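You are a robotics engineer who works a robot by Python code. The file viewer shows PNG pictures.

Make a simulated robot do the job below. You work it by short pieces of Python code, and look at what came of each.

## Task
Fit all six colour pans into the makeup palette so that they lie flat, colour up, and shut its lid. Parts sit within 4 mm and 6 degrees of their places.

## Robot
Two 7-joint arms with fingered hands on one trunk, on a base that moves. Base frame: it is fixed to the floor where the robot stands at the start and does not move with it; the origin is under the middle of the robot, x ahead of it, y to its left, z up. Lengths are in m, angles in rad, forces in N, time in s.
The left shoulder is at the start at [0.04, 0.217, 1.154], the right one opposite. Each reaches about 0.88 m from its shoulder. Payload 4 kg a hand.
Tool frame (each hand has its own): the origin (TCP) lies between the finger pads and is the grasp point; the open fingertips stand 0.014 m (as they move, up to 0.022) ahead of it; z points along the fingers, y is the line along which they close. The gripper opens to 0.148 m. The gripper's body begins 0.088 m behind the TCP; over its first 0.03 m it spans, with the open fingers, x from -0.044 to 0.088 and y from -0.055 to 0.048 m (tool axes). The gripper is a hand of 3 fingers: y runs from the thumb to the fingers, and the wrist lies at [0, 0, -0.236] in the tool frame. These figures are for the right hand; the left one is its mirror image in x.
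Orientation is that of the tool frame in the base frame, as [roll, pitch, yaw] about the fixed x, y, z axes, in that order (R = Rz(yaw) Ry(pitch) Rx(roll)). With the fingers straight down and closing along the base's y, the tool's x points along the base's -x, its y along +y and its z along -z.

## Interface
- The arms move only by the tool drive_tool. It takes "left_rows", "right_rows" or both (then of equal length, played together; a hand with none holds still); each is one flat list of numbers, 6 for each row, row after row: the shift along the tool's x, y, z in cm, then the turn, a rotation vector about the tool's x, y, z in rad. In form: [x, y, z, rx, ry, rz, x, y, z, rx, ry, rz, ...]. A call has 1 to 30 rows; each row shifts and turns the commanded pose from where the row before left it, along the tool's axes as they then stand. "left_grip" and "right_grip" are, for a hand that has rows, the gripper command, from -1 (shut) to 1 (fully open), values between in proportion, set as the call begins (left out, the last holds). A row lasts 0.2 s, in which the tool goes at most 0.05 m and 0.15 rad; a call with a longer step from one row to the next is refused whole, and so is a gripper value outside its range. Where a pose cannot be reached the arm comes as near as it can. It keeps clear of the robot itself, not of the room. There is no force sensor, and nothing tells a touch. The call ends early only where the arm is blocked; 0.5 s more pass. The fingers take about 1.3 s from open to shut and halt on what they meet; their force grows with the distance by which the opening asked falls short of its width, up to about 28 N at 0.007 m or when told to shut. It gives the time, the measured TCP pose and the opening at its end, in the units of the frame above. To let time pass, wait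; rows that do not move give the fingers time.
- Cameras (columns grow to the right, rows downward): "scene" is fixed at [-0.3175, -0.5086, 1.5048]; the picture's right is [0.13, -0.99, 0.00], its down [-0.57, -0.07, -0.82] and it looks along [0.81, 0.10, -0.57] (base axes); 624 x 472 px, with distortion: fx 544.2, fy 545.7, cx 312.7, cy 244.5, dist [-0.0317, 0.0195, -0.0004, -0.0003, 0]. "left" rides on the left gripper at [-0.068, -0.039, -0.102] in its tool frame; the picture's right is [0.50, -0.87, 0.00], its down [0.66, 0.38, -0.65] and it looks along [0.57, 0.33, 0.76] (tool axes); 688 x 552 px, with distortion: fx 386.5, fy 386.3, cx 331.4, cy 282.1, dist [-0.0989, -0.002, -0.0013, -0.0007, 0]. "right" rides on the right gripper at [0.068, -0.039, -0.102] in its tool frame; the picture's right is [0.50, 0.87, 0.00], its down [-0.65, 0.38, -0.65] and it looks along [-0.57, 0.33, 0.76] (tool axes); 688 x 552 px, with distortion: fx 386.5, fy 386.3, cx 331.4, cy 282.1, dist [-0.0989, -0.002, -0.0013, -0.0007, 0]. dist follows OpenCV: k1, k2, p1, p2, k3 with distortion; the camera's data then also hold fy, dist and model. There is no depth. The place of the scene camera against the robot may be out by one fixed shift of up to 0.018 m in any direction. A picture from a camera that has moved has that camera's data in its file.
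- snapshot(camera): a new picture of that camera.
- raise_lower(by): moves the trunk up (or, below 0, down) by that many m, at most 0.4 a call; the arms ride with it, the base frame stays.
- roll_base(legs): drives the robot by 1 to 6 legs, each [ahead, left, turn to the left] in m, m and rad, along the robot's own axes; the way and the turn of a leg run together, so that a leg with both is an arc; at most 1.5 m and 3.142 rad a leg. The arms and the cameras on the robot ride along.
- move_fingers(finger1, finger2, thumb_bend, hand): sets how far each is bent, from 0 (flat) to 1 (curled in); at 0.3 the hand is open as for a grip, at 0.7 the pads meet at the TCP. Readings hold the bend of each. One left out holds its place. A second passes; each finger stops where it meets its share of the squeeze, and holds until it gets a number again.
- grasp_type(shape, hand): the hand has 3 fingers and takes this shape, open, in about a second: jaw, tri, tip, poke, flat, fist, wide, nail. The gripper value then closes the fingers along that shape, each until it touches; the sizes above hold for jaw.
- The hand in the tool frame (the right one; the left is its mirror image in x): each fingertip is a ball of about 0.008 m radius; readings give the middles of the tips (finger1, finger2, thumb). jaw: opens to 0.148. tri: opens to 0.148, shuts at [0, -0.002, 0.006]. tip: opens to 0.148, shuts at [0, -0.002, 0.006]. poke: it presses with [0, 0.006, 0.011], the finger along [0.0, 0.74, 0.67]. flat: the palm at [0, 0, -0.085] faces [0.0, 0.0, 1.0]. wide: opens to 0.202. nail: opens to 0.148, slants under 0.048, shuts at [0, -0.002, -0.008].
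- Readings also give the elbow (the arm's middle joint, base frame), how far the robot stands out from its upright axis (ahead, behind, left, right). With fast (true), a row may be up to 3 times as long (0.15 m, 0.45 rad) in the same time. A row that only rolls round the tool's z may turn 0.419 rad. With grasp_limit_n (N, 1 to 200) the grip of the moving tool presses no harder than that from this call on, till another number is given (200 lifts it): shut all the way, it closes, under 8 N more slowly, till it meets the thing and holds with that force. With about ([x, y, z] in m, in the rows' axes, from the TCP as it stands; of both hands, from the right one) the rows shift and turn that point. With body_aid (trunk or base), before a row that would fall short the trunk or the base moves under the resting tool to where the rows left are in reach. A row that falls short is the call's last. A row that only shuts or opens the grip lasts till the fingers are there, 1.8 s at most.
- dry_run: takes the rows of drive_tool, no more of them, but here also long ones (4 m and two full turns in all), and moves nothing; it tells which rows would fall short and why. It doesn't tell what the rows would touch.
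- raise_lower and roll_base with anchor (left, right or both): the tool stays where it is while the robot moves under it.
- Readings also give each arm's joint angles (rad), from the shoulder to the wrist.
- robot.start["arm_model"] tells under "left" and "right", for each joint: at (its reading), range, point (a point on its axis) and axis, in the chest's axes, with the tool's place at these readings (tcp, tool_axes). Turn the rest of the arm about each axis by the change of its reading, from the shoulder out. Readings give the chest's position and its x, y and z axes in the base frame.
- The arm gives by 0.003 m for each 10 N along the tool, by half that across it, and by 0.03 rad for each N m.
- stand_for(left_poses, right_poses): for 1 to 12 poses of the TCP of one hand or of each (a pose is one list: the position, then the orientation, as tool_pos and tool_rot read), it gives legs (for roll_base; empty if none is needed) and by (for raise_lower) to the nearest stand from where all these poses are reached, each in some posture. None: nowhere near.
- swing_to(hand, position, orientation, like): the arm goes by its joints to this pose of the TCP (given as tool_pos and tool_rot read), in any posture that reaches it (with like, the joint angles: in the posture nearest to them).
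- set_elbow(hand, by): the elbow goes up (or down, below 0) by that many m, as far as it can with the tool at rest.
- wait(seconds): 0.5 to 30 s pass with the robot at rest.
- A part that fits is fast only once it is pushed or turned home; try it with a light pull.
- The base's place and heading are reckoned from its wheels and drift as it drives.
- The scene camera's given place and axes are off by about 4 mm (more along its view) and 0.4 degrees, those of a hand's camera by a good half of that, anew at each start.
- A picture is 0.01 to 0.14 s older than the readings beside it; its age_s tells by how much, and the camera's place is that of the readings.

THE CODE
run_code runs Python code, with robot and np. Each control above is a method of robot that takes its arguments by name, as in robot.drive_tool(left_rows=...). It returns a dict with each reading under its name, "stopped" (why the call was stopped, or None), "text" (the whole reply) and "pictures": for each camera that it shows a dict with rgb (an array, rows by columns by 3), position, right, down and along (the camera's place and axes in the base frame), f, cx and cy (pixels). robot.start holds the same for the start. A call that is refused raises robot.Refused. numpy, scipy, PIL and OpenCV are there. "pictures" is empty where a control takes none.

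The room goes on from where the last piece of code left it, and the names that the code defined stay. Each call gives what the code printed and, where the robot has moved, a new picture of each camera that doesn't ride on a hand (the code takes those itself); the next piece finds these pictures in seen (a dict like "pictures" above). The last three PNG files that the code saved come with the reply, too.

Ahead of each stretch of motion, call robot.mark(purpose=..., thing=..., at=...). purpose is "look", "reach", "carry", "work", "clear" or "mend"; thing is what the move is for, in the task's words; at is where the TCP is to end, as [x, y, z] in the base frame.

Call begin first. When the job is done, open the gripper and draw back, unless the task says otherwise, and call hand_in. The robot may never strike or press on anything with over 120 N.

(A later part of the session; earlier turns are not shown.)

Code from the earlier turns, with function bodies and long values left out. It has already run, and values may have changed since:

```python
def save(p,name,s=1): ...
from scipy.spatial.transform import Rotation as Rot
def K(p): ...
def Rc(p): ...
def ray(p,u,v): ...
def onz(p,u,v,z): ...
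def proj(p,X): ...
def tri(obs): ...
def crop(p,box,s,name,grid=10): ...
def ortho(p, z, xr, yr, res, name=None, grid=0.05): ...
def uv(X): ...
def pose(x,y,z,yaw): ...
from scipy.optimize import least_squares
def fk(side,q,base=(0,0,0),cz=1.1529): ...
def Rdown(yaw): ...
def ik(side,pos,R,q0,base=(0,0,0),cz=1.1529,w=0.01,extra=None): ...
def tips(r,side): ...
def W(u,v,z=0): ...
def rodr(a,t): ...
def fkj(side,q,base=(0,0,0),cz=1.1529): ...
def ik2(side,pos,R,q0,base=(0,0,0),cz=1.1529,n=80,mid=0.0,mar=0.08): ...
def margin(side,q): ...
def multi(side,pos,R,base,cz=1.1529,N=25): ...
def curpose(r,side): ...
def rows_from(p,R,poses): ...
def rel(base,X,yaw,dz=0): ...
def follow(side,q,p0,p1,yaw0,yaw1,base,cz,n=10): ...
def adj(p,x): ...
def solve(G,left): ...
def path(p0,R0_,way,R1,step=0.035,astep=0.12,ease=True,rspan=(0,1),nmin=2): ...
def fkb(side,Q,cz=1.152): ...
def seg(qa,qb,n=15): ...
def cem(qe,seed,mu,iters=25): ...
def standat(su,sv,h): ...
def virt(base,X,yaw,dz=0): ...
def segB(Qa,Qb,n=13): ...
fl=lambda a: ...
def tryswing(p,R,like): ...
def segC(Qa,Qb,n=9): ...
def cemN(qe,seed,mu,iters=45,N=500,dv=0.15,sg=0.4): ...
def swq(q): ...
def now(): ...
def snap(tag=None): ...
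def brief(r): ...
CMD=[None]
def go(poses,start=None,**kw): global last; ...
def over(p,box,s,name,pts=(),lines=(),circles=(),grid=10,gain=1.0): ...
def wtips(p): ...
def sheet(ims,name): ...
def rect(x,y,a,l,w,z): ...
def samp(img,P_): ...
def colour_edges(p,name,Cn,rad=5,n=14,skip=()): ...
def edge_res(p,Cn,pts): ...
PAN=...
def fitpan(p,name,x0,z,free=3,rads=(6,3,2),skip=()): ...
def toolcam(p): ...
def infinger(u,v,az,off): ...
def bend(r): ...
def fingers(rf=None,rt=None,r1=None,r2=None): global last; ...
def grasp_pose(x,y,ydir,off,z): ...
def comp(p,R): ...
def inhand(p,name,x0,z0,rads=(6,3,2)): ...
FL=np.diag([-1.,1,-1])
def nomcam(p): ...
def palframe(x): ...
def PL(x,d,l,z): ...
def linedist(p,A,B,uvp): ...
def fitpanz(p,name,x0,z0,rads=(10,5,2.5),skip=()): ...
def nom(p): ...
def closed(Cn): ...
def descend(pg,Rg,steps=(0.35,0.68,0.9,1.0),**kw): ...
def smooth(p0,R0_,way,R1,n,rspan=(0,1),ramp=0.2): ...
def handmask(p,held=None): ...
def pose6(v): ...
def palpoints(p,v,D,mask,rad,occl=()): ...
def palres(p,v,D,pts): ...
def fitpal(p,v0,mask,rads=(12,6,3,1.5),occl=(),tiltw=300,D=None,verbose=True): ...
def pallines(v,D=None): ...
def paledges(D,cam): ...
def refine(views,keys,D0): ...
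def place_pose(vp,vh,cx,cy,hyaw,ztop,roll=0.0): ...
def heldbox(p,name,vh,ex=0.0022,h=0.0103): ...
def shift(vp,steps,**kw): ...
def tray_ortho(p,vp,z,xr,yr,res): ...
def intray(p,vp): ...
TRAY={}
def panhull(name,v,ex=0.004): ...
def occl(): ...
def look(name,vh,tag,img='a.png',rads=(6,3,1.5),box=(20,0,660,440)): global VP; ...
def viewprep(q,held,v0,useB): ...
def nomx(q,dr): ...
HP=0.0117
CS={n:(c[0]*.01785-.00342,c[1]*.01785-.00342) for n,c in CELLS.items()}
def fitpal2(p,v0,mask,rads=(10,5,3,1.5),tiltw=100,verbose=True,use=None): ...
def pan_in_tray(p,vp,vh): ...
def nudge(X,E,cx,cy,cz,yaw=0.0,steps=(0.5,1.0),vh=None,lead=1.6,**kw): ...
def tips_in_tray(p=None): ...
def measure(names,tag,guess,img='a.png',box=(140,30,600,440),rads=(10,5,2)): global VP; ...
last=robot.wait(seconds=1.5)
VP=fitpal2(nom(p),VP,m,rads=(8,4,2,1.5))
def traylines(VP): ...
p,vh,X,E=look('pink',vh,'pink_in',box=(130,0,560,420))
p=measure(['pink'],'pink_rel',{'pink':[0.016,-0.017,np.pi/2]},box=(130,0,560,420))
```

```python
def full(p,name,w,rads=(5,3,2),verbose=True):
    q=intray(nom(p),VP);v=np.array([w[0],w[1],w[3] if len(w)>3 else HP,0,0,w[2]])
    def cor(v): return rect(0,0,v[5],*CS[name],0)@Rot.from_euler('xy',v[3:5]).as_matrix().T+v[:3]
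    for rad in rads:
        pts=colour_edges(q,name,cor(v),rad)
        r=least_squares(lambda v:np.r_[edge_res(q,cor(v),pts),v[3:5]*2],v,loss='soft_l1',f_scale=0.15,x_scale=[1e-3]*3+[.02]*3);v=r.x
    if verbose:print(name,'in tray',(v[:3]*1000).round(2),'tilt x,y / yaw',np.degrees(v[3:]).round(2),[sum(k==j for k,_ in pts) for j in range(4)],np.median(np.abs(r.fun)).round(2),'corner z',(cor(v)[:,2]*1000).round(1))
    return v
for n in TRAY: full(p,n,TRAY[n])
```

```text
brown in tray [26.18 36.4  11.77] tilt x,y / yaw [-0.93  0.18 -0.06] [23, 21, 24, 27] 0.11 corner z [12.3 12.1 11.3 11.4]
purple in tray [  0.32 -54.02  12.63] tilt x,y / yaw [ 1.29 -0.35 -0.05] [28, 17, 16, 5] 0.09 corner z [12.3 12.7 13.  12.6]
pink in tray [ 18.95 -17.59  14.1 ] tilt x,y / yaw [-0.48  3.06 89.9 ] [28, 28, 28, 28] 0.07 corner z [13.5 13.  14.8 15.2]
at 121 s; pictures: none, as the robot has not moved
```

```python
fingers(rf=0.0215)
p=measure(['pink'],'pink_rel2',{'pink':TRAY['pink'][:3]},box=(130,0,560,420));print(tips_in_tray())
for n in TRAY: full(p,n,TRAY[n])
```

```text
t 122.7 pos [0.5896, -0.2028, 0.8247] rot [-3.002, -0.009, -1.929] gap 0.042 stopped None
  bend [0.64, 0.62, 0.51] tips [[0.0186, 0.0081, 0.0041], [-0.0209, 0.0091, 0.0053], [0.0002, -0.0463, 0.007]] q [1.012, 0.588, -1.161, 2.075, 1.979, -2.424, -0.389] chest z 1.1527
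palette [ 595.3 -186.9  802.1] [  0.11  -0.19 -20.9 ] {'frontf': (33, 0.07), 'fronto': (29, -0.13), 'frontt': (34, -0.01), 'leftf': (5, 0.45), 'lefto': (1, -0.12), 'leftt': (7, -0.19), 'righto': (54, -0.12)} {'brown': (82, 0.23), 'purple': (44, 0.86)}
pink xy [ 18.5 -17.5] yaw 90.23 top 12.4 [28, 28, 28, 28] 0.11
   flat fit [ 18.51 -17.19] 90.28 0.3
[[ -6.9 -35.6  17.7]
 [ -8.    3.9  16. ]
 [ 47.3 -16.7  22. ]]
brown in tray [26.19 36.37 11.67] tilt x,y / yaw [-0.83 -0.01 -0.01] [24, 22, 25, 27] 0.08 corner z [12.  12.  11.3 11.3]
purple in tray [  0.33 -54.01  12.38] tilt x,y / yaw [1.94 0.03 0.02] [28, 16, 15, 2] 0.07 corner z [12.2 12.1 12.6 12.6]
pink in tray [ 18.56 -17.69  12.76] tilt x,y / yaw [-0.47 -0.05 90.22] [28, 28, 28, 28] 0.05 corner z [13.  12.6 12.5 13. ]
at 123 s; pictures: scene, a.png
```

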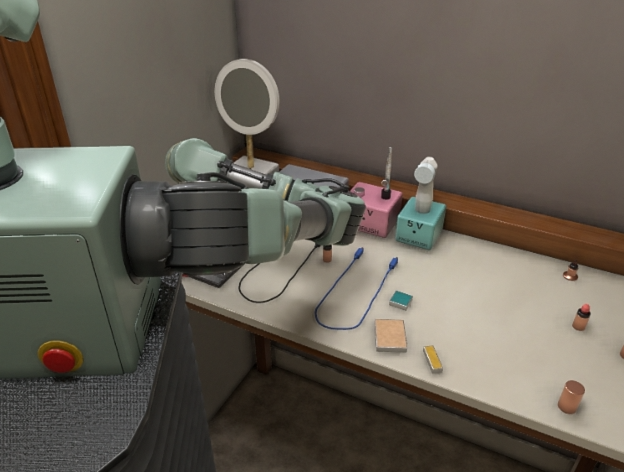

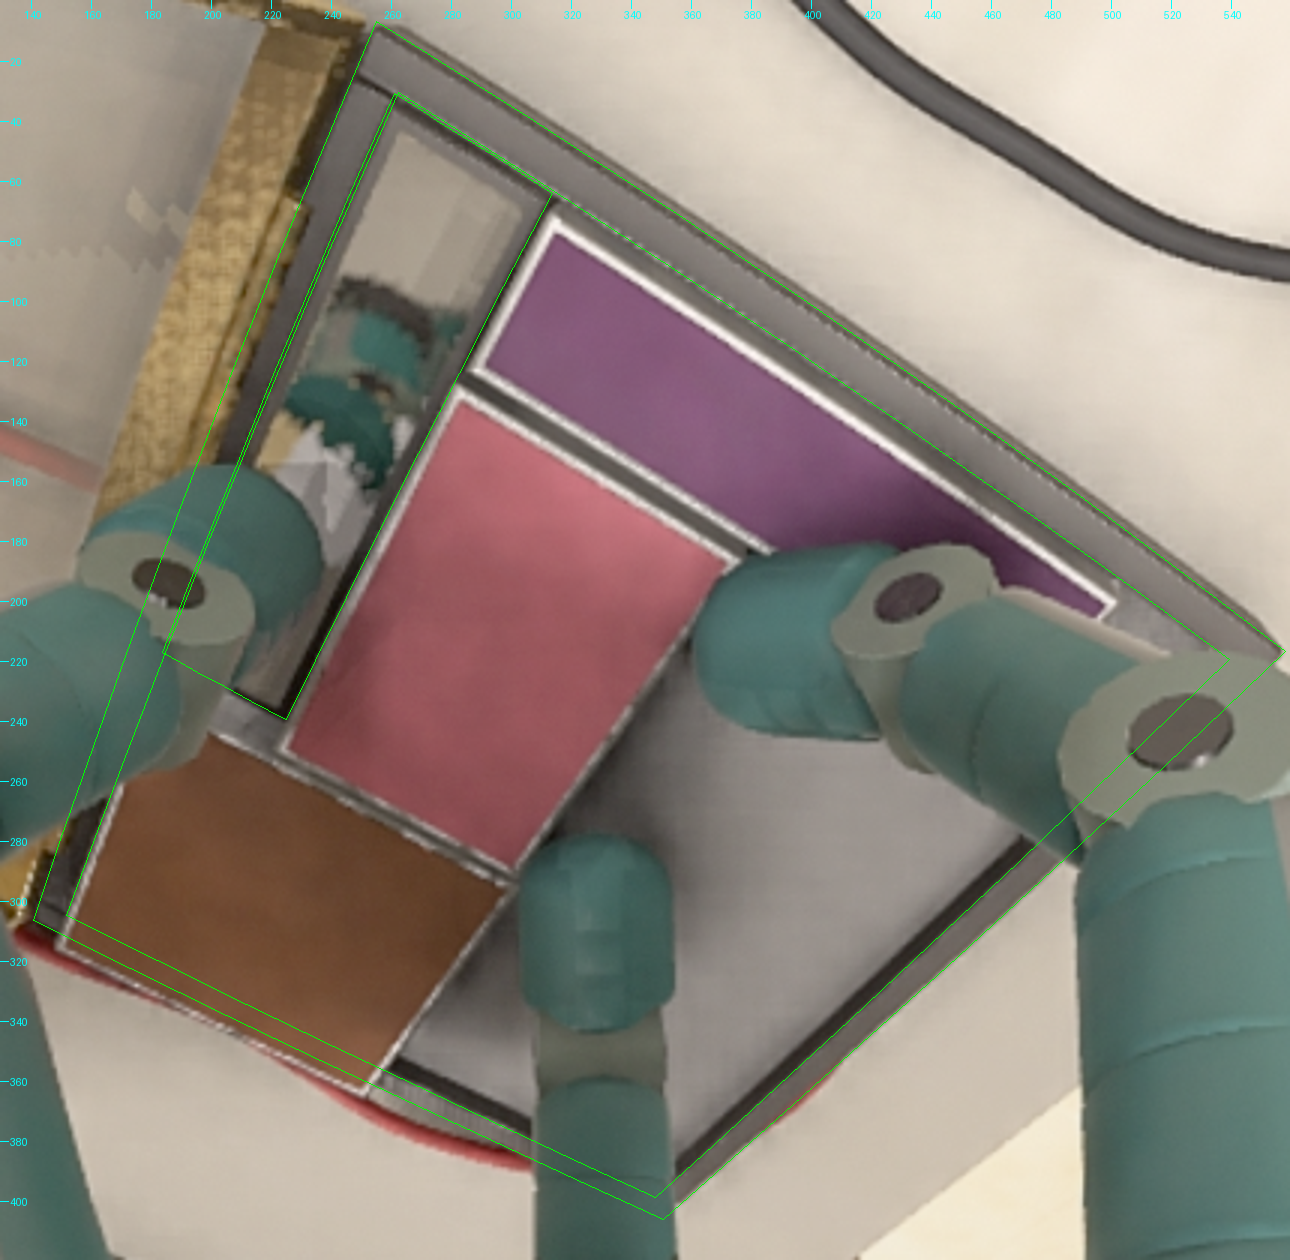

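```python
x,y,a=PAN['yellow'][:3]
pg,Rg=grasp_pose(x+0.002,y,a+np.pi/2,0.006,0.835)
p0,R0_=CMD[0];Rz=rodr([0,0,1],VP[5])
first=[(p0+Rz@np.array(s)/1000,R0_) for s in [(-1,0.5,3),(-2,1,10),(-4,0,22),(-8,-4,32)]]
p1=first[-1][0]
poses=smooth(p1,R0_,[W(0.595,-0.08,0.872),W(0.57,-0.25,0.872),W(0.555,-0.43,0.865),pg+[0,0,0.012],pg],Rg,17,rspan=(0.05,0.9),ramp=0.17)
print(np.array([np.r_[uv(q)] for q,_ in first+poses]).round(3))
rows=rows_from(*CMD[0],first+poses);print(np.abs(np.linalg.norm(np.array(rows).reshape(-1,6)[:,:3],axis=1)).max())
dr=robot.dry_run(right_rows=rows)['text'];print(dr)
if 'every row is in reach' in dr:
    robot.mark(purpose='clear',thing='pink colour pan',at=[float(c) for c in p1])
    go(first)
    robot.mark(purpose='reach',thing='yellow colour pan',at=[float(c) for c in pg])
    go(poses,right_grip=-0.45,grasp_limit_n=200)
    print(last['right_shape'])
    p=snap('yellow_hover')
    v=fitpanz(nom(p),'yellow',[x+0.002,y,a],0.809,rads=(14,8,4,2))
    over(nom(p),(100,60,600,460),2,'a.png',lines=[closed(rect(*v[:3],*CS['yellow'],v[3]))],grid=20)
```

```text
[[ 0.625  0.008  0.829]
 [ 0.624  0.008  0.836]
 [ 0.622  0.007  0.848]
 [ 0.618  0.003  0.858]
 [ 0.616 -0.005  0.86 ]
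 [ 0.611 -0.024  0.863]
 [ 0.602 -0.056  0.867]
 [ 0.595 -0.089  0.87 ]
 [ 0.589 -0.123  0.872]
 [ 0.584 -0.157  0.872]
 [ 0.579 -0.19   0.872]
 [ 0.574 -0.225  0.872]
 [ 0.57  -0.259  0.871]
 [ 0.567 -0.294  0.87 ]
 [ 0.564 -0.327  0.869]
 [ 0.561 -0.361  0.868]
 [ 0.559 -0.396  0.865]
 [ 0.557 -0.43   0.862]
 [ 0.56  -0.461  0.854]
 [ 0.562 -0.478  0.844]
 [ 0.562 -0.48   0.835]]
3.496350745128491
right hand would fall short: row 11, 12, 13 (row 11: joint 4 at its end (1 is at the shoulder); short by 0.023 m and 0.052 rad; another posture of the arm reaches the last pose; with body_aid the robot looks for a place from which the rows are in reach)
right fingertips at the last pose, as now bent (base frame): [[0.346, -0.64, 0.831], [0.384, -0.628, 0.83], [0.378, -0.687, 0.828]]
at 123 s; pictures: scene
```

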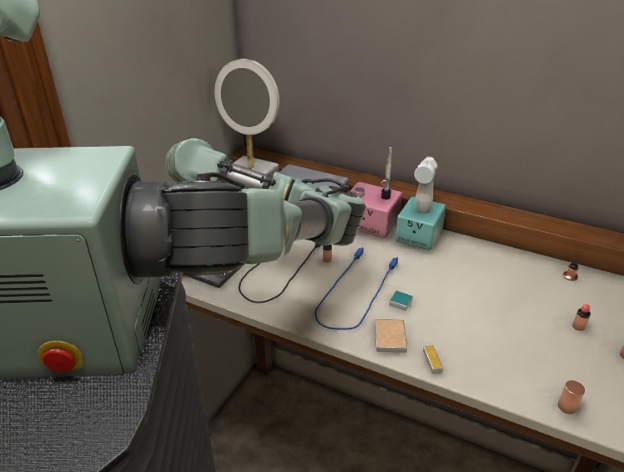

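```python
poses=smooth(p1,R0_,[W(0.618,-0.08,0.872),W(0.62,-0.22,0.872),W(0.585,-0.40,0.868),pg+[0,0,0.012],pg],Rg,17,rspan=(0.0,0.7),ramp=0.17)
rows=rows_from(*CMD[0],first+poses)
dr=robot.dry_run(right_rows=rows)['text'];print(dr)
vh_=np.array([0,-0.002,0.007,0,0,0])
py,Ry=place_pose(VP,vh_,-0.045,-0.035,np.pi/2,0.015,roll=np.radians(9))
back=smooth(pg,Rg,[W(0.585,-0.40,0.845),W(0.605,-0.22,0.845),W(0.59,-0.08,0.845),py+[0,0,0.025],py],Ry,8,rspan=(0.0,0.7))
print(robot.dry_run(right_rows=rows_from(*CMD[0],first+poses+back))['text'])
```

```text
every row is in reach
right fingertips at the last pose, as now bent (base frame): [[0.346, -0.64, 0.831], [0.384, -0.628, 0.83], [0.378, -0.687, 0.829]]
every row is in reach
right fingertips at the last pose, as now bent (base frame): [[0.519, -0.219, 0.804], [0.532, -0.181, 0.803], [0.575, -0.22, 0.793]]
at 123 s; pictures: scene
```

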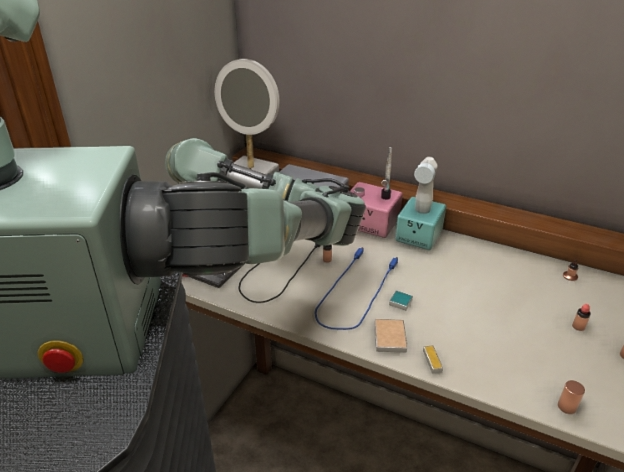

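```python
robot.mark(purpose='clear',thing='pink colour pan',at=[float(c) for c in p1])
go(first)
p=measure(['pink'],'pink_done',{'pink':TRAY['pink'][:3]},img='b.png',box=(130,0,560,420))
for n in TRAY: full(p,n,TRAY[n])
robot.mark(purpose='reach',thing='yellow colour pan',at=[float(c) for c in pg])
go(poses,right_grip=-0.45,grasp_limit_n=200)
print(last['right_shape'])
p=snap('yellow_hover')
v=fitpanz(nom(p),'yellow',[x+0.002,y,a],0.809,rads=(14,8,4,2))
over(nom(p),(100,60,600,460),2,'a.png',lines=[closed(rect(*v[:3],*CS['yellow'],v[3]))],grid=20)
```

```text
t 124.3 pos [0.5806, -0.2051, 0.8554] rot [-3.004, -0.008, -1.929] gap 0.0446 stopped None
  bend [0.62, 0.62, 0.5] tips [[0.0209, 0.0116, 0.0062], [-0.0197, 0.0114, 0.0064], [-0.0009, -0.0454, 0.0065]] q [1.122, 0.611, -1.216, 2.133, 2.084, -2.412, -0.311] chest z 1.1527
  err mm [-2.9 -0.9 -2.8] rot [-0.0068  0.0047  0.0078]
palette [ 595.3 -187.3  802.6] [  0.28  -0.36 -21.04] {'frontf': (19, -0.04), 'fronto': (14, 0.0), 'frontt': (18, -0.07), 'leftf': (12, 0.25), 'lefto': (8, -0.06), 'leftt': (12, -0.12), 'righto': (54, -0.16)} {'brown': (67, 0.24), 'purple': (56, 0.36)}
pink xy [ 18.7 -17.2] yaw 90.24 top 12.5 [22, 24, 28, 28] 0.11
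   flat fit [ 18.67 -16.86] 90.38 0.24
brown in tray [26.26 36.52 11.64] tilt x,y / yaw [-1.02  0.06  0.07] [19, 6, 28, 25] 0.07 corner z [12.1 12.1 11.2 11.2]
purple in tray [  0.23 -53.88  12.56] tilt x,y / yaw [1.46 0.1  0.08] [28, 13, 25, 8] 0.05 corner z [12.4 12.3 12.7 12.8]
pink in tray [ 18.74 -17.44  13.09] tilt x,y / yaw [-0.68  0.23 90.2 ] [22, 23, 28, 28] 0.05 corner z [13.3 12.7 12.9 13.5]
t 129.0 pos [0.3653, -0.6418, 0.8347] rot [-3.136, -0.002, -2.876] gap 0.0393 stopped None
  bend [0.63, 0.64, 0.52] tips [[0.0239, 0.0137, -0.0078], [-0.0239, 0.0146, -0.0081], [0.0002, -0.0277, -0.0085]] q [0.785, 2.073, -1.517, 2.187, 1.744, -0.977, -1.246] chest z 1.1515
  err mm [-3.3 -1.1 -0.3] rot [-0.0059  0.0005  0.0042]
nail
yellow xy [ 369.  -644.5] yaw 14.8 top 808.7 [28, 11, 28, 13] 0.06
at 129 s; pictures: scene, b.png, a.png
```

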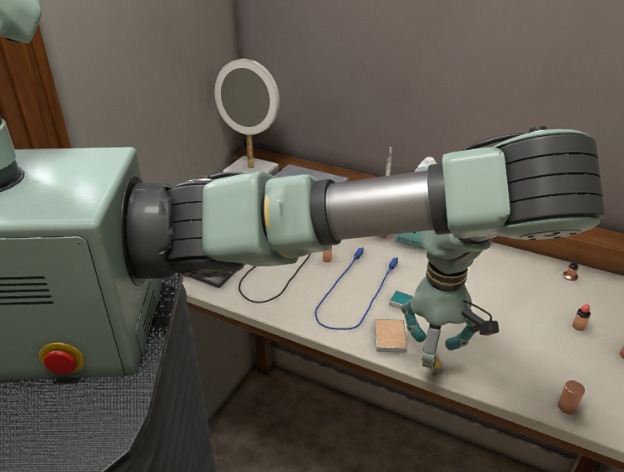

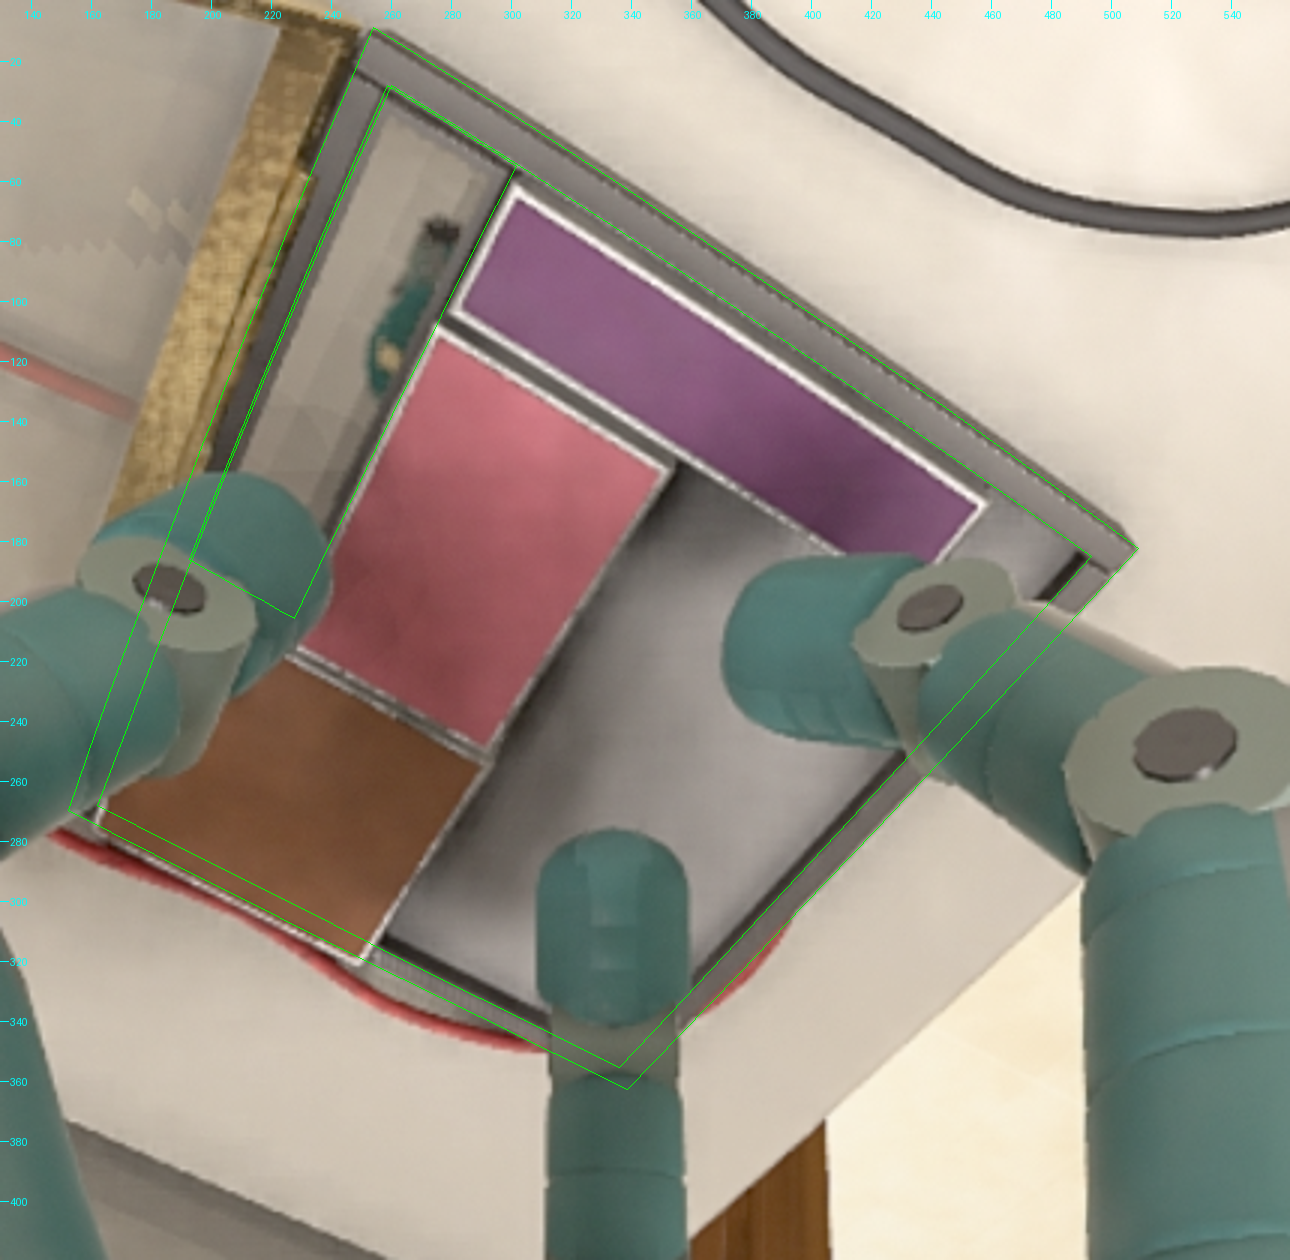

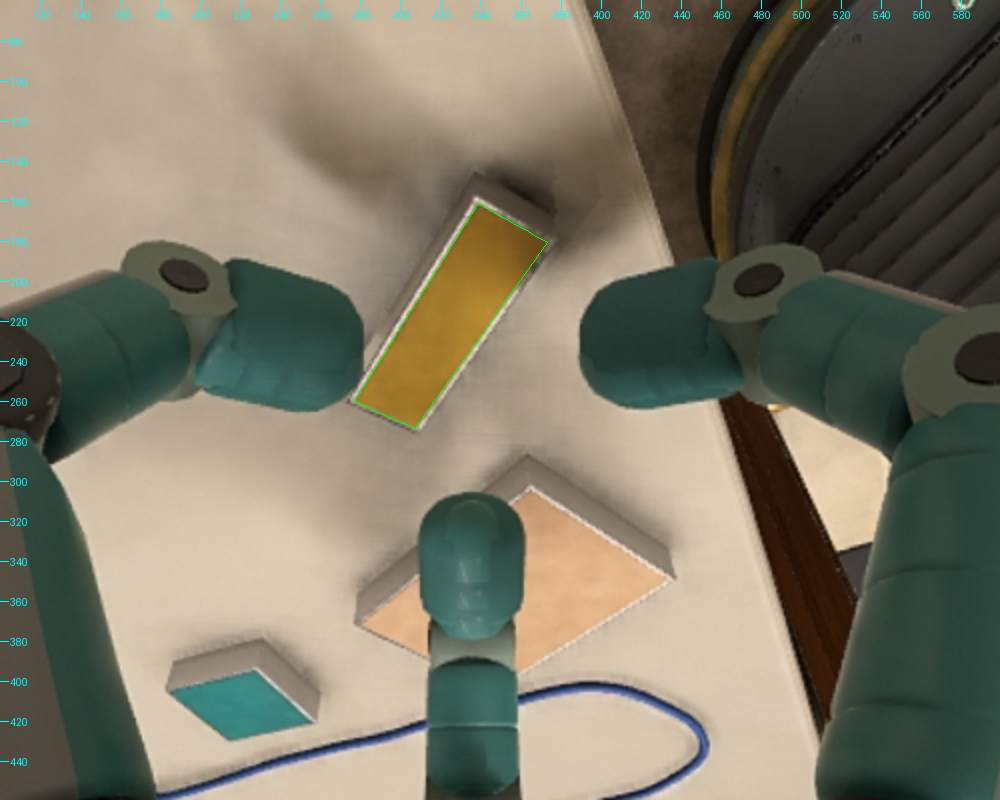

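```python
PAN['yellow'][:3]=list(v[:3])
def hand_rel(p,name,v,rads=(8,4,2),k=0):
    t,R=p['tool'];RH=R@FL;H=RH.T@(np.r_[v[:2],v[3]]-t);yaw=v[2]-np.arctan2(RH[1,0],RH[0,0]);yaw=(yaw-k+np.pi/2)%np.pi-np.pi/2+k
    return inhand(p,name,[H[0],H[1],yaw],H[2],rads=rads)
def down_to(vh,target,steps=(0.3,0.6,0.85,1.0),lead=1.8,**kw):
    pc,Rcm=CMD[0];RH=Rcm@FL;da=(vh[5]+np.pi/4)%(np.pi/2)-np.pi/4
    if abs(da)<0.008:da=0
    Rd=rodr([0,0,1],da);d=RH@vh[:3]-Rd@RH@np.array(target);print('move',(d*1000).round(1),np.degrees(da).round(2))
    poses=[(pc+d*np.array([min(1,s*lead)]*2+[s]),rodr([0,0,1],da*min(1,s*lead))@Rcm) for s in steps]
    return go(poses,**kw)
vh=hand_rel(p,'yellow',v)
vh[:3]=(p['tool'][1]@FL).T@(np.r_[v[:2],v[3]]-p['tool'][0])
robot.mark(purpose='reach',thing='yellow colour pan',at=[float(v[0]),float(v[1]),0.802])
down_to(vh,[-0.004,-0.006,0.0062],steps=(0.25,0.55,0.8,0.94,1.0))
p=snap('yellow_down');vh=inhand(p,'yellow',[-0.004,-0.006,0],0.0062,rads=(8,4,2))
over(nom(p),(100,60,600,460),2,'a.png',lines=heldbox(p,'yellow',vh),grid=20)
```

```text
yellow in hand [  2.5   -3.72 -25.15] [-0.11  0.71 -0.19] 80 0.03
move [  6.    4.2 -32.2] 0.0
t 130.4 pos [0.3729, -0.6383, 0.804] rot [-3.138, -0.003, -2.876] gap 0.0393 stopped None
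  bend [0.63, 0.64, 0.52] tips [[0.0239, 0.0137, -0.0078], [-0.0239, 0.0146, -0.0081], [0.0002, -0.0277, -0.0085]] q [0.815, 1.988, -1.602, 2.15, 1.641, -0.937, -1.185] chest z 1.1532
  err mm [-1.8 -1.9  1.2] rot [-0.0043  0.002   0.0042]
yellow in hand [-5.35 -5.63  6.01] [0.19 0.91 0.04] 85 0.05
at 130 s; pictures: scene, a.png
```

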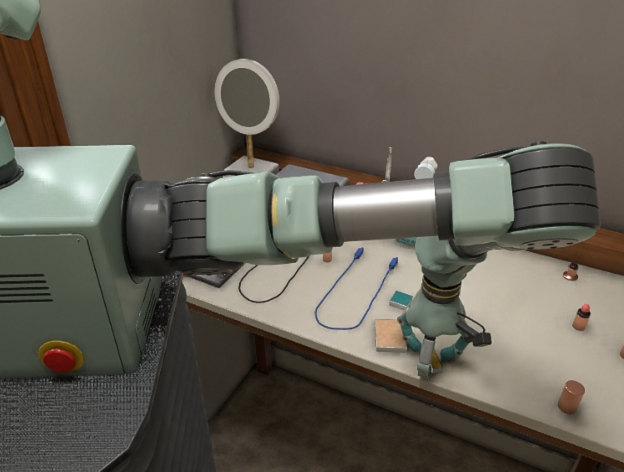

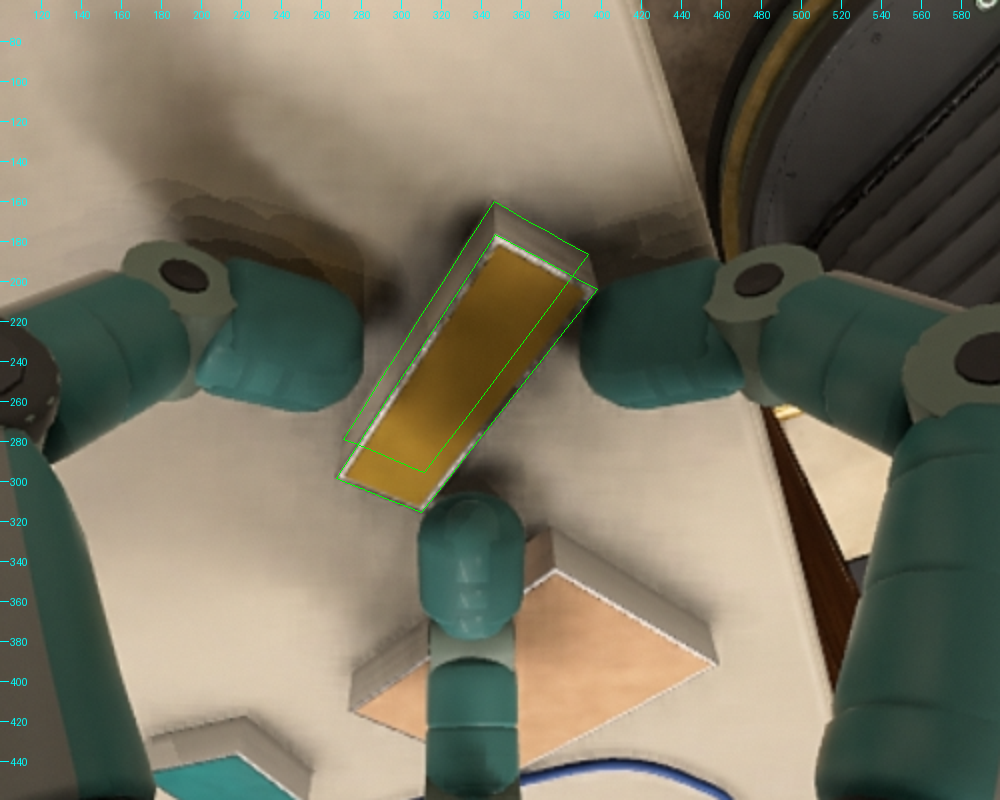

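```python
pc,Rcm=CMD[0];q=pc+Rcm@FL@np.array([-0.0012,0,-0.001])
go([(q,Rcm)]*6,right_grip=-1,grasp_limit_n=8)
p=snap('yellow_grip');vh=inhand(p,'yellow',[-0.004,-0.005,0],0.007,rads=(10,5,2))
over(nom(p),(100,60,600,460),2,'a.png',lines=heldbox(p,'yellow',vh),grid=20)
```

```text
t 132.2 pos [0.3709, -0.6392, 0.8028] rot [-3.135, -0.006, -2.877] gap 0.0211 stopped None
  bend [0.72, 0.72, 0.56] tips [[0.012, 0.0091, -0.0105], [-0.0118, 0.0096, -0.0099], [0.0001, -0.0198, -0.0085]] q [0.813, 1.986, -1.607, 2.15, 1.634, -0.934, -1.185] chest z 1.1532
  err mm [-2.6 -2.4  1. ] rot [-0.0079  0.0041  0.0032]
yellow in hand [-4.29 -5.82  7.6 ] [-1.41  0.76  1.64] 85 0.07
at 132 s; pictures: scene, a.png
```

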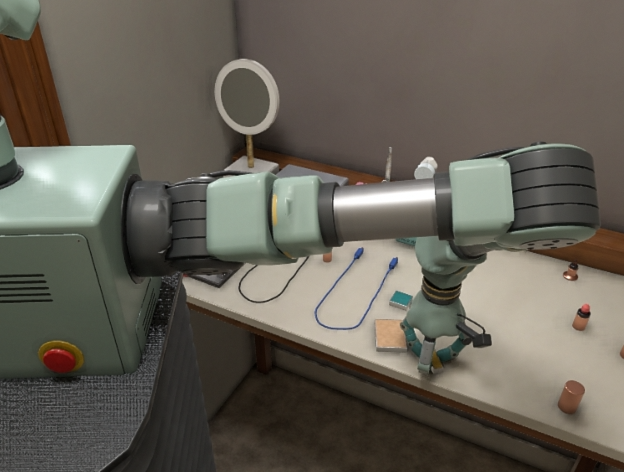

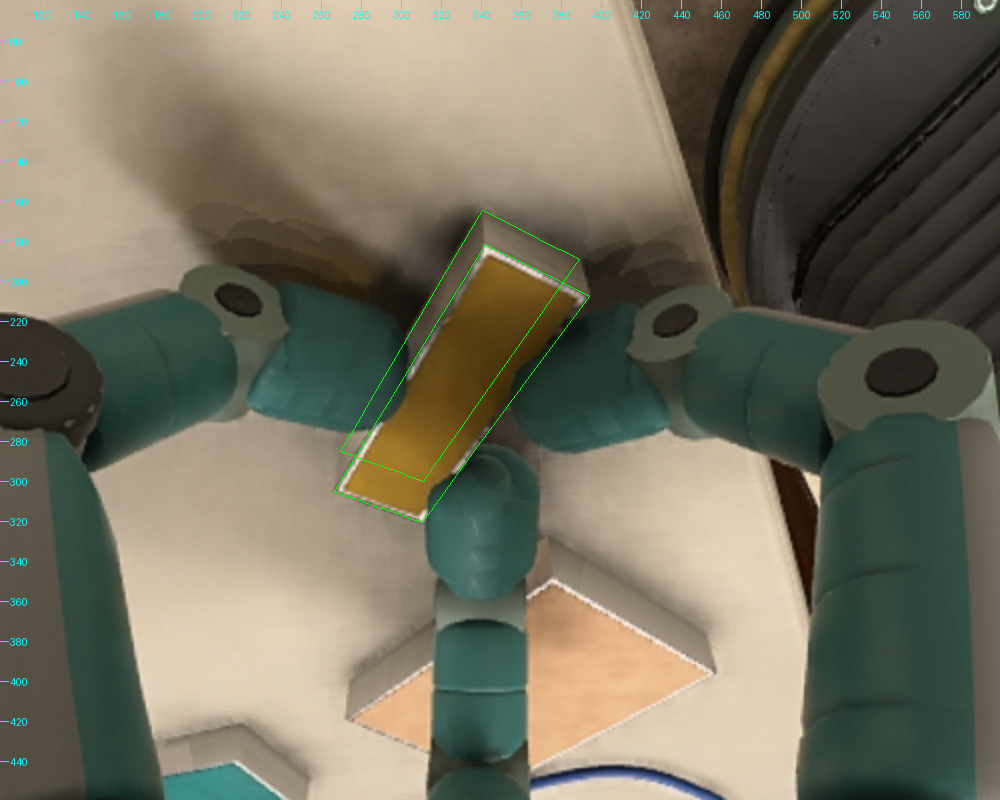

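```python
robot.mark(purpose='carry',thing='yellow colour pan',at=[0.54,-0.205,0.815])
pc,Rcm=CMD[0]
go([(pc+np.array([0,0,z]),Rcm) for z in (0.004,0.011,0.019,0.027,0.031)])
p=snap('yellow_lift');vh=inhand(p,'yellow',vh,None,rads=(10,5,2))
over(nom(p),(100,60,600,460),2,'a.png',lines=heldbox(p,'yellow',vh),grid=20)
pg,Rg=place_pose(VP,vh,-0.044,-0.035,np.pi/2,0.032,roll=np.radians(9))
p0,R0_=CMD[0]
poses=smooth(p0,R0_,[W(0.585,-0.40,0.845),W(0.605,-0.22,0.845),W(0.59,-0.08,0.845),pg+[0,0,0.008],pg],Rg,24,rspan=(0.05,0.85))
print(np.array([np.r_[uv(q)] for q,_ in poses]).round(3)[::3],uv(pg))
rows=rows_from(*CMD[0],poses);print(np.abs(np.linalg.norm(np.array(rows).reshape(-1,6)[:,:3],axis=1)).max())
print(robot.dry_run(right_rows=rows)['text'])
```

```text
t 133.8 pos [0.3721, -0.6372, 0.8341] rot [-3.135, -0.006, -2.877] gap 0.0197 stopped None
  bend [0.73, 0.73, 0.56] tips [[0.0117, 0.0097, -0.0098], [-0.0112, 0.0088, -0.0102], [-0.0006, -0.0204, -0.0082]] q [0.794, 2.049, -1.515, 2.187, 1.733, -0.997, -1.21] chest z 1.1532
  err mm [-1.4 -0.4  1.3] rot [-0.0079  0.0041  0.0032]
yellow in hand [-3.76 -5.86  7.08] [-0.22  1.22  0.18] 85 0.07
[[ 0.566 -0.471  0.833]
 [ 0.577 -0.429  0.84 ]
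 [ 0.589 -0.358  0.844]
 [ 0.597 -0.286  0.845]
 [ 0.601 -0.215  0.845]
 [ 0.597 -0.143  0.845]
 [ 0.587 -0.072  0.843]
 [ 0.574 -0.016  0.837]] [ 0.572 -0.007  0.829]
2.3974371975752664
every row is in reach
right fingertips at the last pose, as now bent (base frame): [[0.522, -0.207, 0.837], [0.53, -0.187, 0.837], [0.553, -0.207, 0.83]]
at 134 s; pictures: scene, a.png
```

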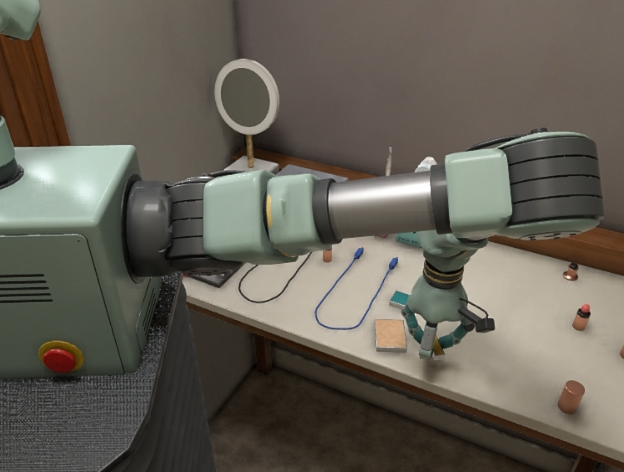

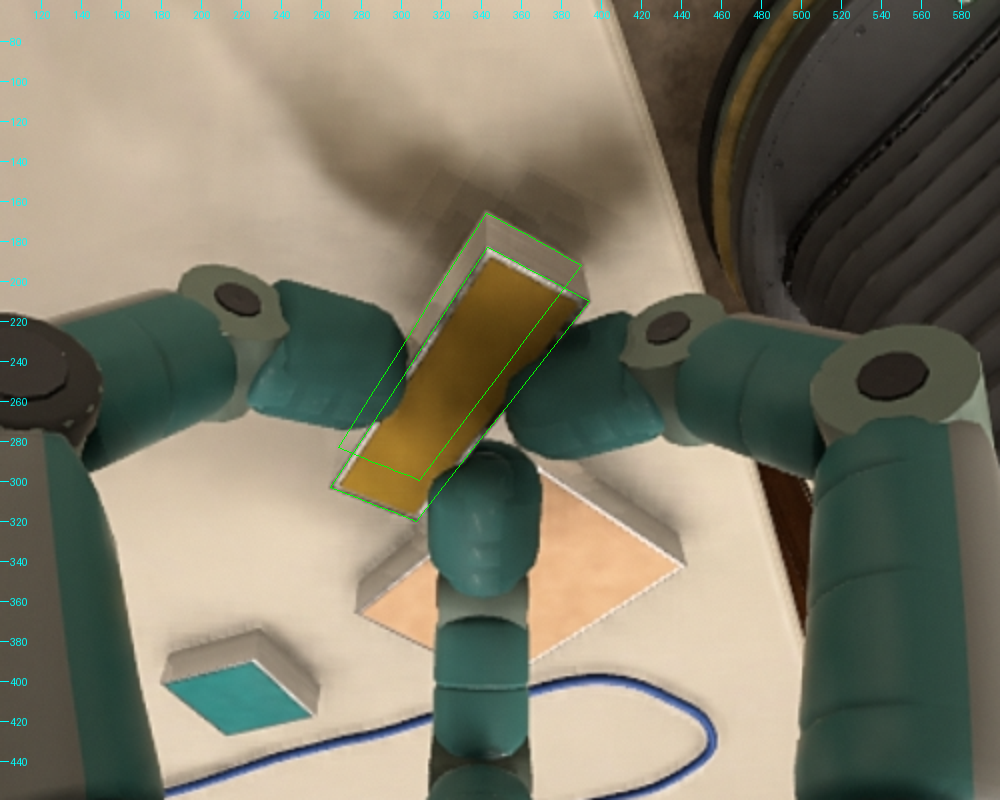

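```python
go(poses)
p,vh,X,E=look('yellow',vh,'yellow_over',rads=(10,5,2,1.5),box=(20,0,660,460));print(tips_in_tray())
```

```text
t 139.7 pos [0.5311, -0.2007, 0.8264] rot [2.988, -0.004, -1.937] gap 0.0197 stopped None
  bend [0.73, 0.73, 0.56] tips [[0.0117, 0.0097, -0.0098], [-0.0101, 0.0091, -0.0097], [-0.0006, -0.0204, -0.0082]] q [1.082, 0.667, -1.25, 2.077, 2.112, -2.117, -0.538] chest z 1.1544
  err mm [-5.5 -2.6 -2.2] rot [-0.005  -0.0018  0.0041]
yellow in hand [-3.9  -5.87  7.2 ] [-0.69  1.45  0.01] 85 0.12
palette [ 592.6 -188.   802.7] [  0.19  -0.62 -21.2 ] {'frontf': (14, 0.06), 'fronto': (14, -0.03), 'frontt': (13, 0.13), 'leftf': (10, 0.28), 'lefto': (9, -0.11), 'leftt': (10, -0.8), 'righto': (41, -0.33)} {'brown': (21, 1.12), 'purple': (88, 0.29), 'pink': (69, 0.24)}
held pan in tray [-45.5 -37.8  30.6] [ 8.74  1.85 90.47]
[[-60.4 -45.6  35.7]
 [-60.  -23.8  35.4]
 [-31.1 -33.2  29.1]]
at 140 s; pictures: scene, a.png
```

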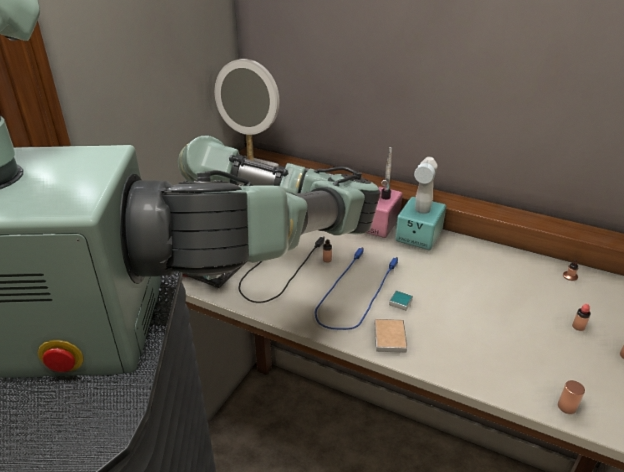

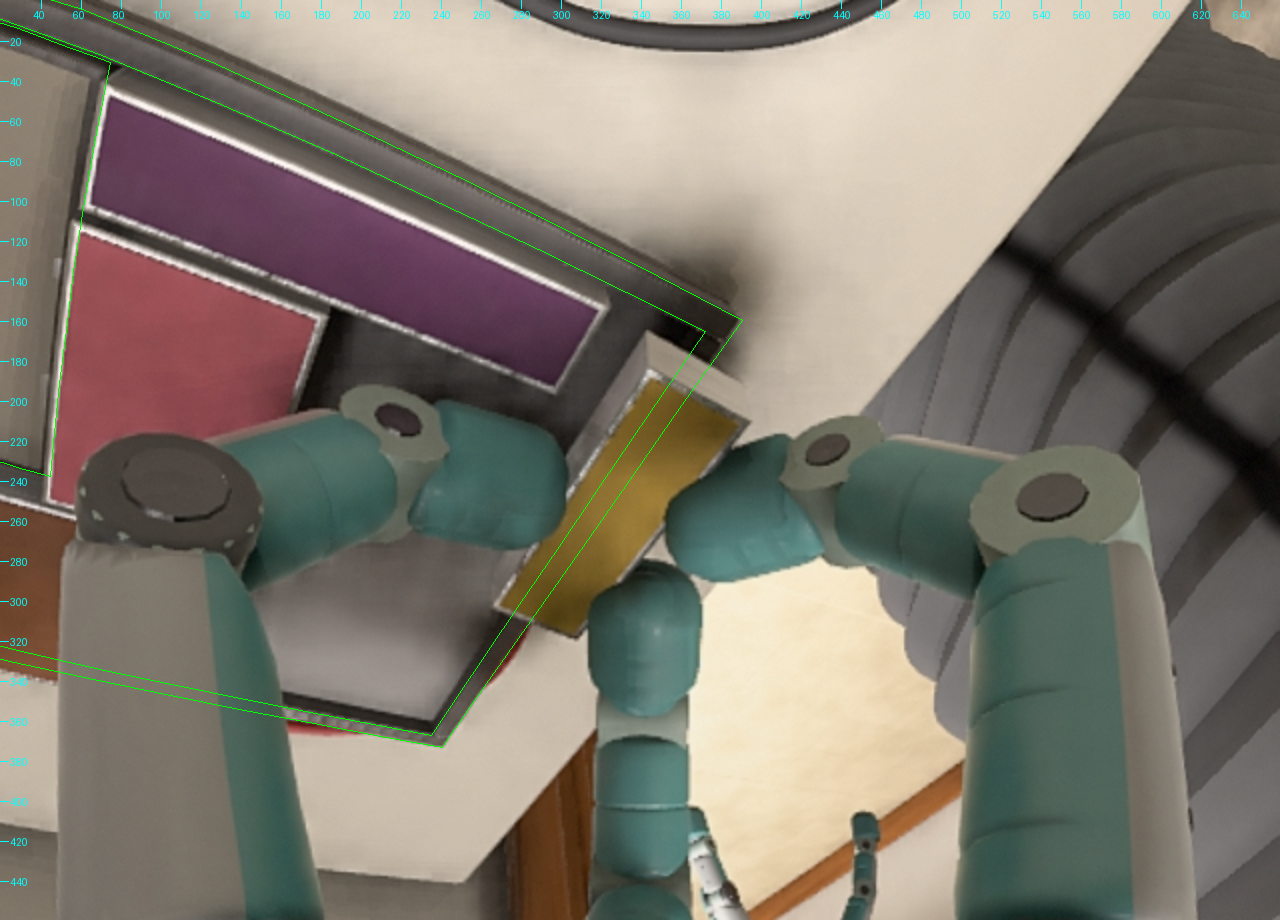

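```python
def nudge2(X,E,target,Et,vh,steps=(0.4,0.8,1.0),lead=1.6,**kw):
    pc,Rcm=CMD[0];o,Rp=pose6(VP);d=Rp@(np.array(target)/1000-X)
    rv=Rp@Rot.from_matrix(Rot.from_euler('xyz',np.radians(Et)).as_matrix()@Rot.from_euler('xyz',E).as_matrix().T).as_rotvec()
    c=Rcm@FL@vh[:3];poses=[];print('move',(d*1000).round(1),np.degrees(rv).round(2))
    for s in steps:
        h=min(1,s*lead);Rd=Rot.from_rotvec(rv*h).as_matrix()
        poses.append((pc+c-Rd@c+d*np.array([h,h,s]),Rd@Rcm))
    return go(poses,**kw)
for n in TRAY: full(p,n,TRAY[n])
nudge2(X,E,(-43.8,-35.4,25.5),(6,0.3,90),vh)
p,vh,X,E=look('yellow',vh,'yellow_low',rads=(6,3,2,1.5),box=(20,0,660,460));print(tips_in_tray())
for n in ['purple','pink']: full(p,n,TRAY[n])
```

```text
brown in tray [ 8.56 39.18  9.79] tilt x,y / yaw [-0.    0.   -1.09] [1, 0, 1, 0] 0.0 corner z [9.8 9.8 9.8 9.8]
purple in tray [  0.45 -53.72  11.79] tilt x,y / yaw [0.88 0.87 0.45] [28, 18, 28, 14] 0.09 corner z [12.2 11.2 11.4 12.4]
pink in tray [ 18.74 -17.08  11.85] tilt x,y / yaw [-0.36  0.24 90.27] [28, 3, 11, 28] 0.07 corner z [11.9 11.6 11.8 12.1]
move [ 2.5  1.6 -5. ] [ 0.47 -3.11 -0.41]
t 140.7 pos [0.5351, -0.1978, 0.8205] rot [3.033, 0.018, -1.948] gap 0.0194 stopped None
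  bend [0.73, 0.73, 0.56] tips [[0.0111, 0.0077, -0.0084], [-0.0094, 0.0089, -0.0107], [-0.0006, -0.0204, -0.0082]] q [1.061, 0.67, -1.244, 2.105, 2.044, -2.112, -0.522] chest z 1.1544
  err mm [-4.4 -1.4 -2.8] rot [-0.0091  0.0026 -0.0004]
yellow in hand [-4.34 -6.16  7.3 ] [-2.19 -0.26  1.18] 85 0.11
palette [ 593.6 -186.   801.5] [  0.14  -0.57 -21.25] {'frontf': (14, -0.06), 'fronto': (15, -0.17), 'frontt': (14, 0.01), 'leftf': (12, 0.49), 'lefto': (9, 0.09), 'leftt': (12, -0.67), 'righto': (43, -0.21)} {'brown': (47, 0.42), 'purple': (88, 0.33), 'pink': (62, 0.33)}
held pan in tray [-43.1 -36.6  26. ] [ 4.58 -1.28 90.77]
[[-56.8 -43.3  28.7]
 [-57.5 -22.9  31.4]
 [-28.8 -31.8  25.3]]
purple in tray [  0.43 -53.78  11.91] tilt x,y / yaw [1.01 0.81 0.38] [28, 18, 28, 14] 0.13 corner z [12.3 11.3 11.6 12.5]
pink in tray [ 18.57 -17.18  12.67] tilt x,y / yaw [ 1.31  0.78 90.67] [25, 0, 8, 28] 0.08 corner z [11.9 13.  13.5 12.3]
at 141 s; pictures: scene, a.png
```

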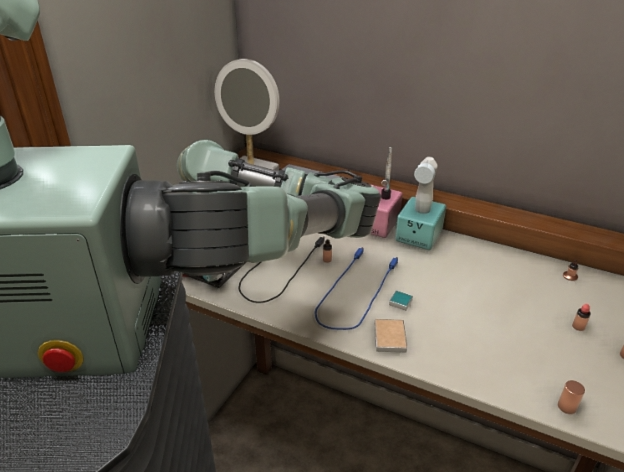

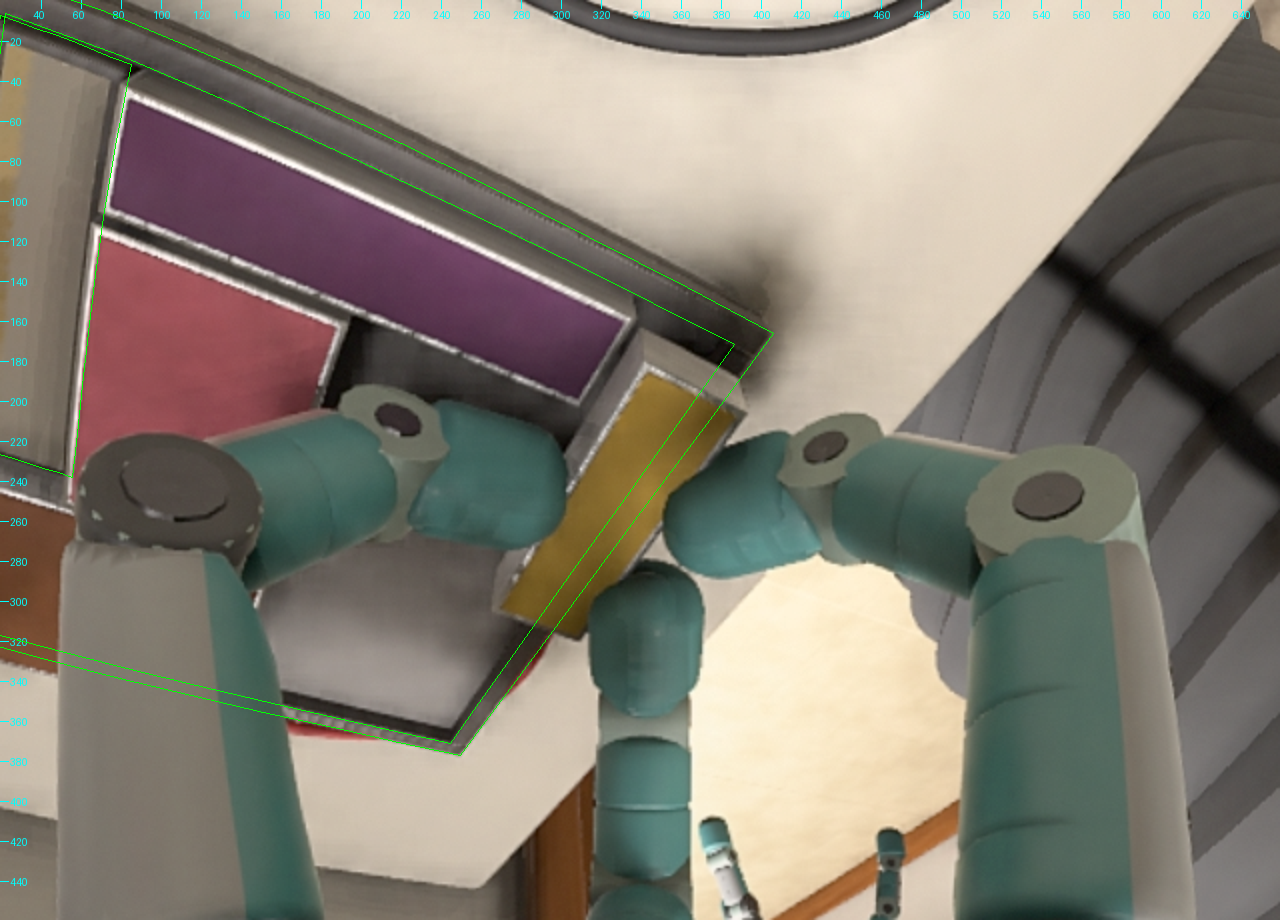

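```python
nudge2(X,E,(-44.0,-35.3,19.0),(5,-0.8,90.1),vh,steps=(0.15,0.4,0.75,1.0),lead=6)
p,vh,X,E=look('yellow',vh,'yellow_low2',rads=(6,3,2,1.5),box=(20,0,660,460));print(tips_in_tray())
for n in ['purple','pink']: full(p,n,TRAY[n])
over(nom(p),(230,120,430,340),5,'b.png',grid=20,gain=1.6)
```

```text
move [-0.3  1.6 -7.1] [-0.29  0.56 -0.66]
t 142.2 pos [0.5353, -0.1956, 0.814] rot [3.024, 0.013, -1.955] gap 0.0192 stopped None
  bend [0.73, 0.73, 0.56] tips [[0.0111, 0.0077, -0.0084], [-0.0096, 0.0094, -0.0106], [-0.0006, -0.0204, -0.0082]] q [1.04, 0.656, -1.232, 2.089, 2.044, -2.126, -0.515] chest z 1.1518
  err mm [-4.  -0.7 -2.3] rot [-0.0052  0.0032  0.0044]
yellow in hand [-4.12 -6.09  7.01] [-2.38  0.8   1.17] 85 0.17
palette [ 593.8 -186.4  802. ] [  0.23  -0.52 -21.11] {'frontf': (13, 0.04), 'fronto': (16, -0.05), 'frontt': (14, 0.21), 'leftf': (12, 0.28), 'lefto': (9, -0.07), 'leftt': (12, -0.81), 'righto': (43, -0.09)} {'brown': (19, 0.6), 'purple': (75, 0.31), 'pink': (66, 0.31)}
held pan in tray [-44.3 -33.8  18.7] [ 4.86  0.13 90.34]
[[-57.9 -40.6  21.8]
 [-59.  -19.9  24.3]
 [-29.9 -29.3  18.1]]
purple in tray [  0.39 -53.88  12.2 ] tilt x,y / yaw [0.78 1.09 0.47] [28, 19, 28, 15] 0.1 corner z [12.7 11.5 11.7 12.9]
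pink in tray [ 18.66 -17.21  12.  ] tilt x,y / yaw [-0.5   0.04 90.15] [28, 3, 7, 28] 0.12 corner z [12.2 11.8 11.8 12.2]
at 142 s; pictures: scene, a.png, b.png
```

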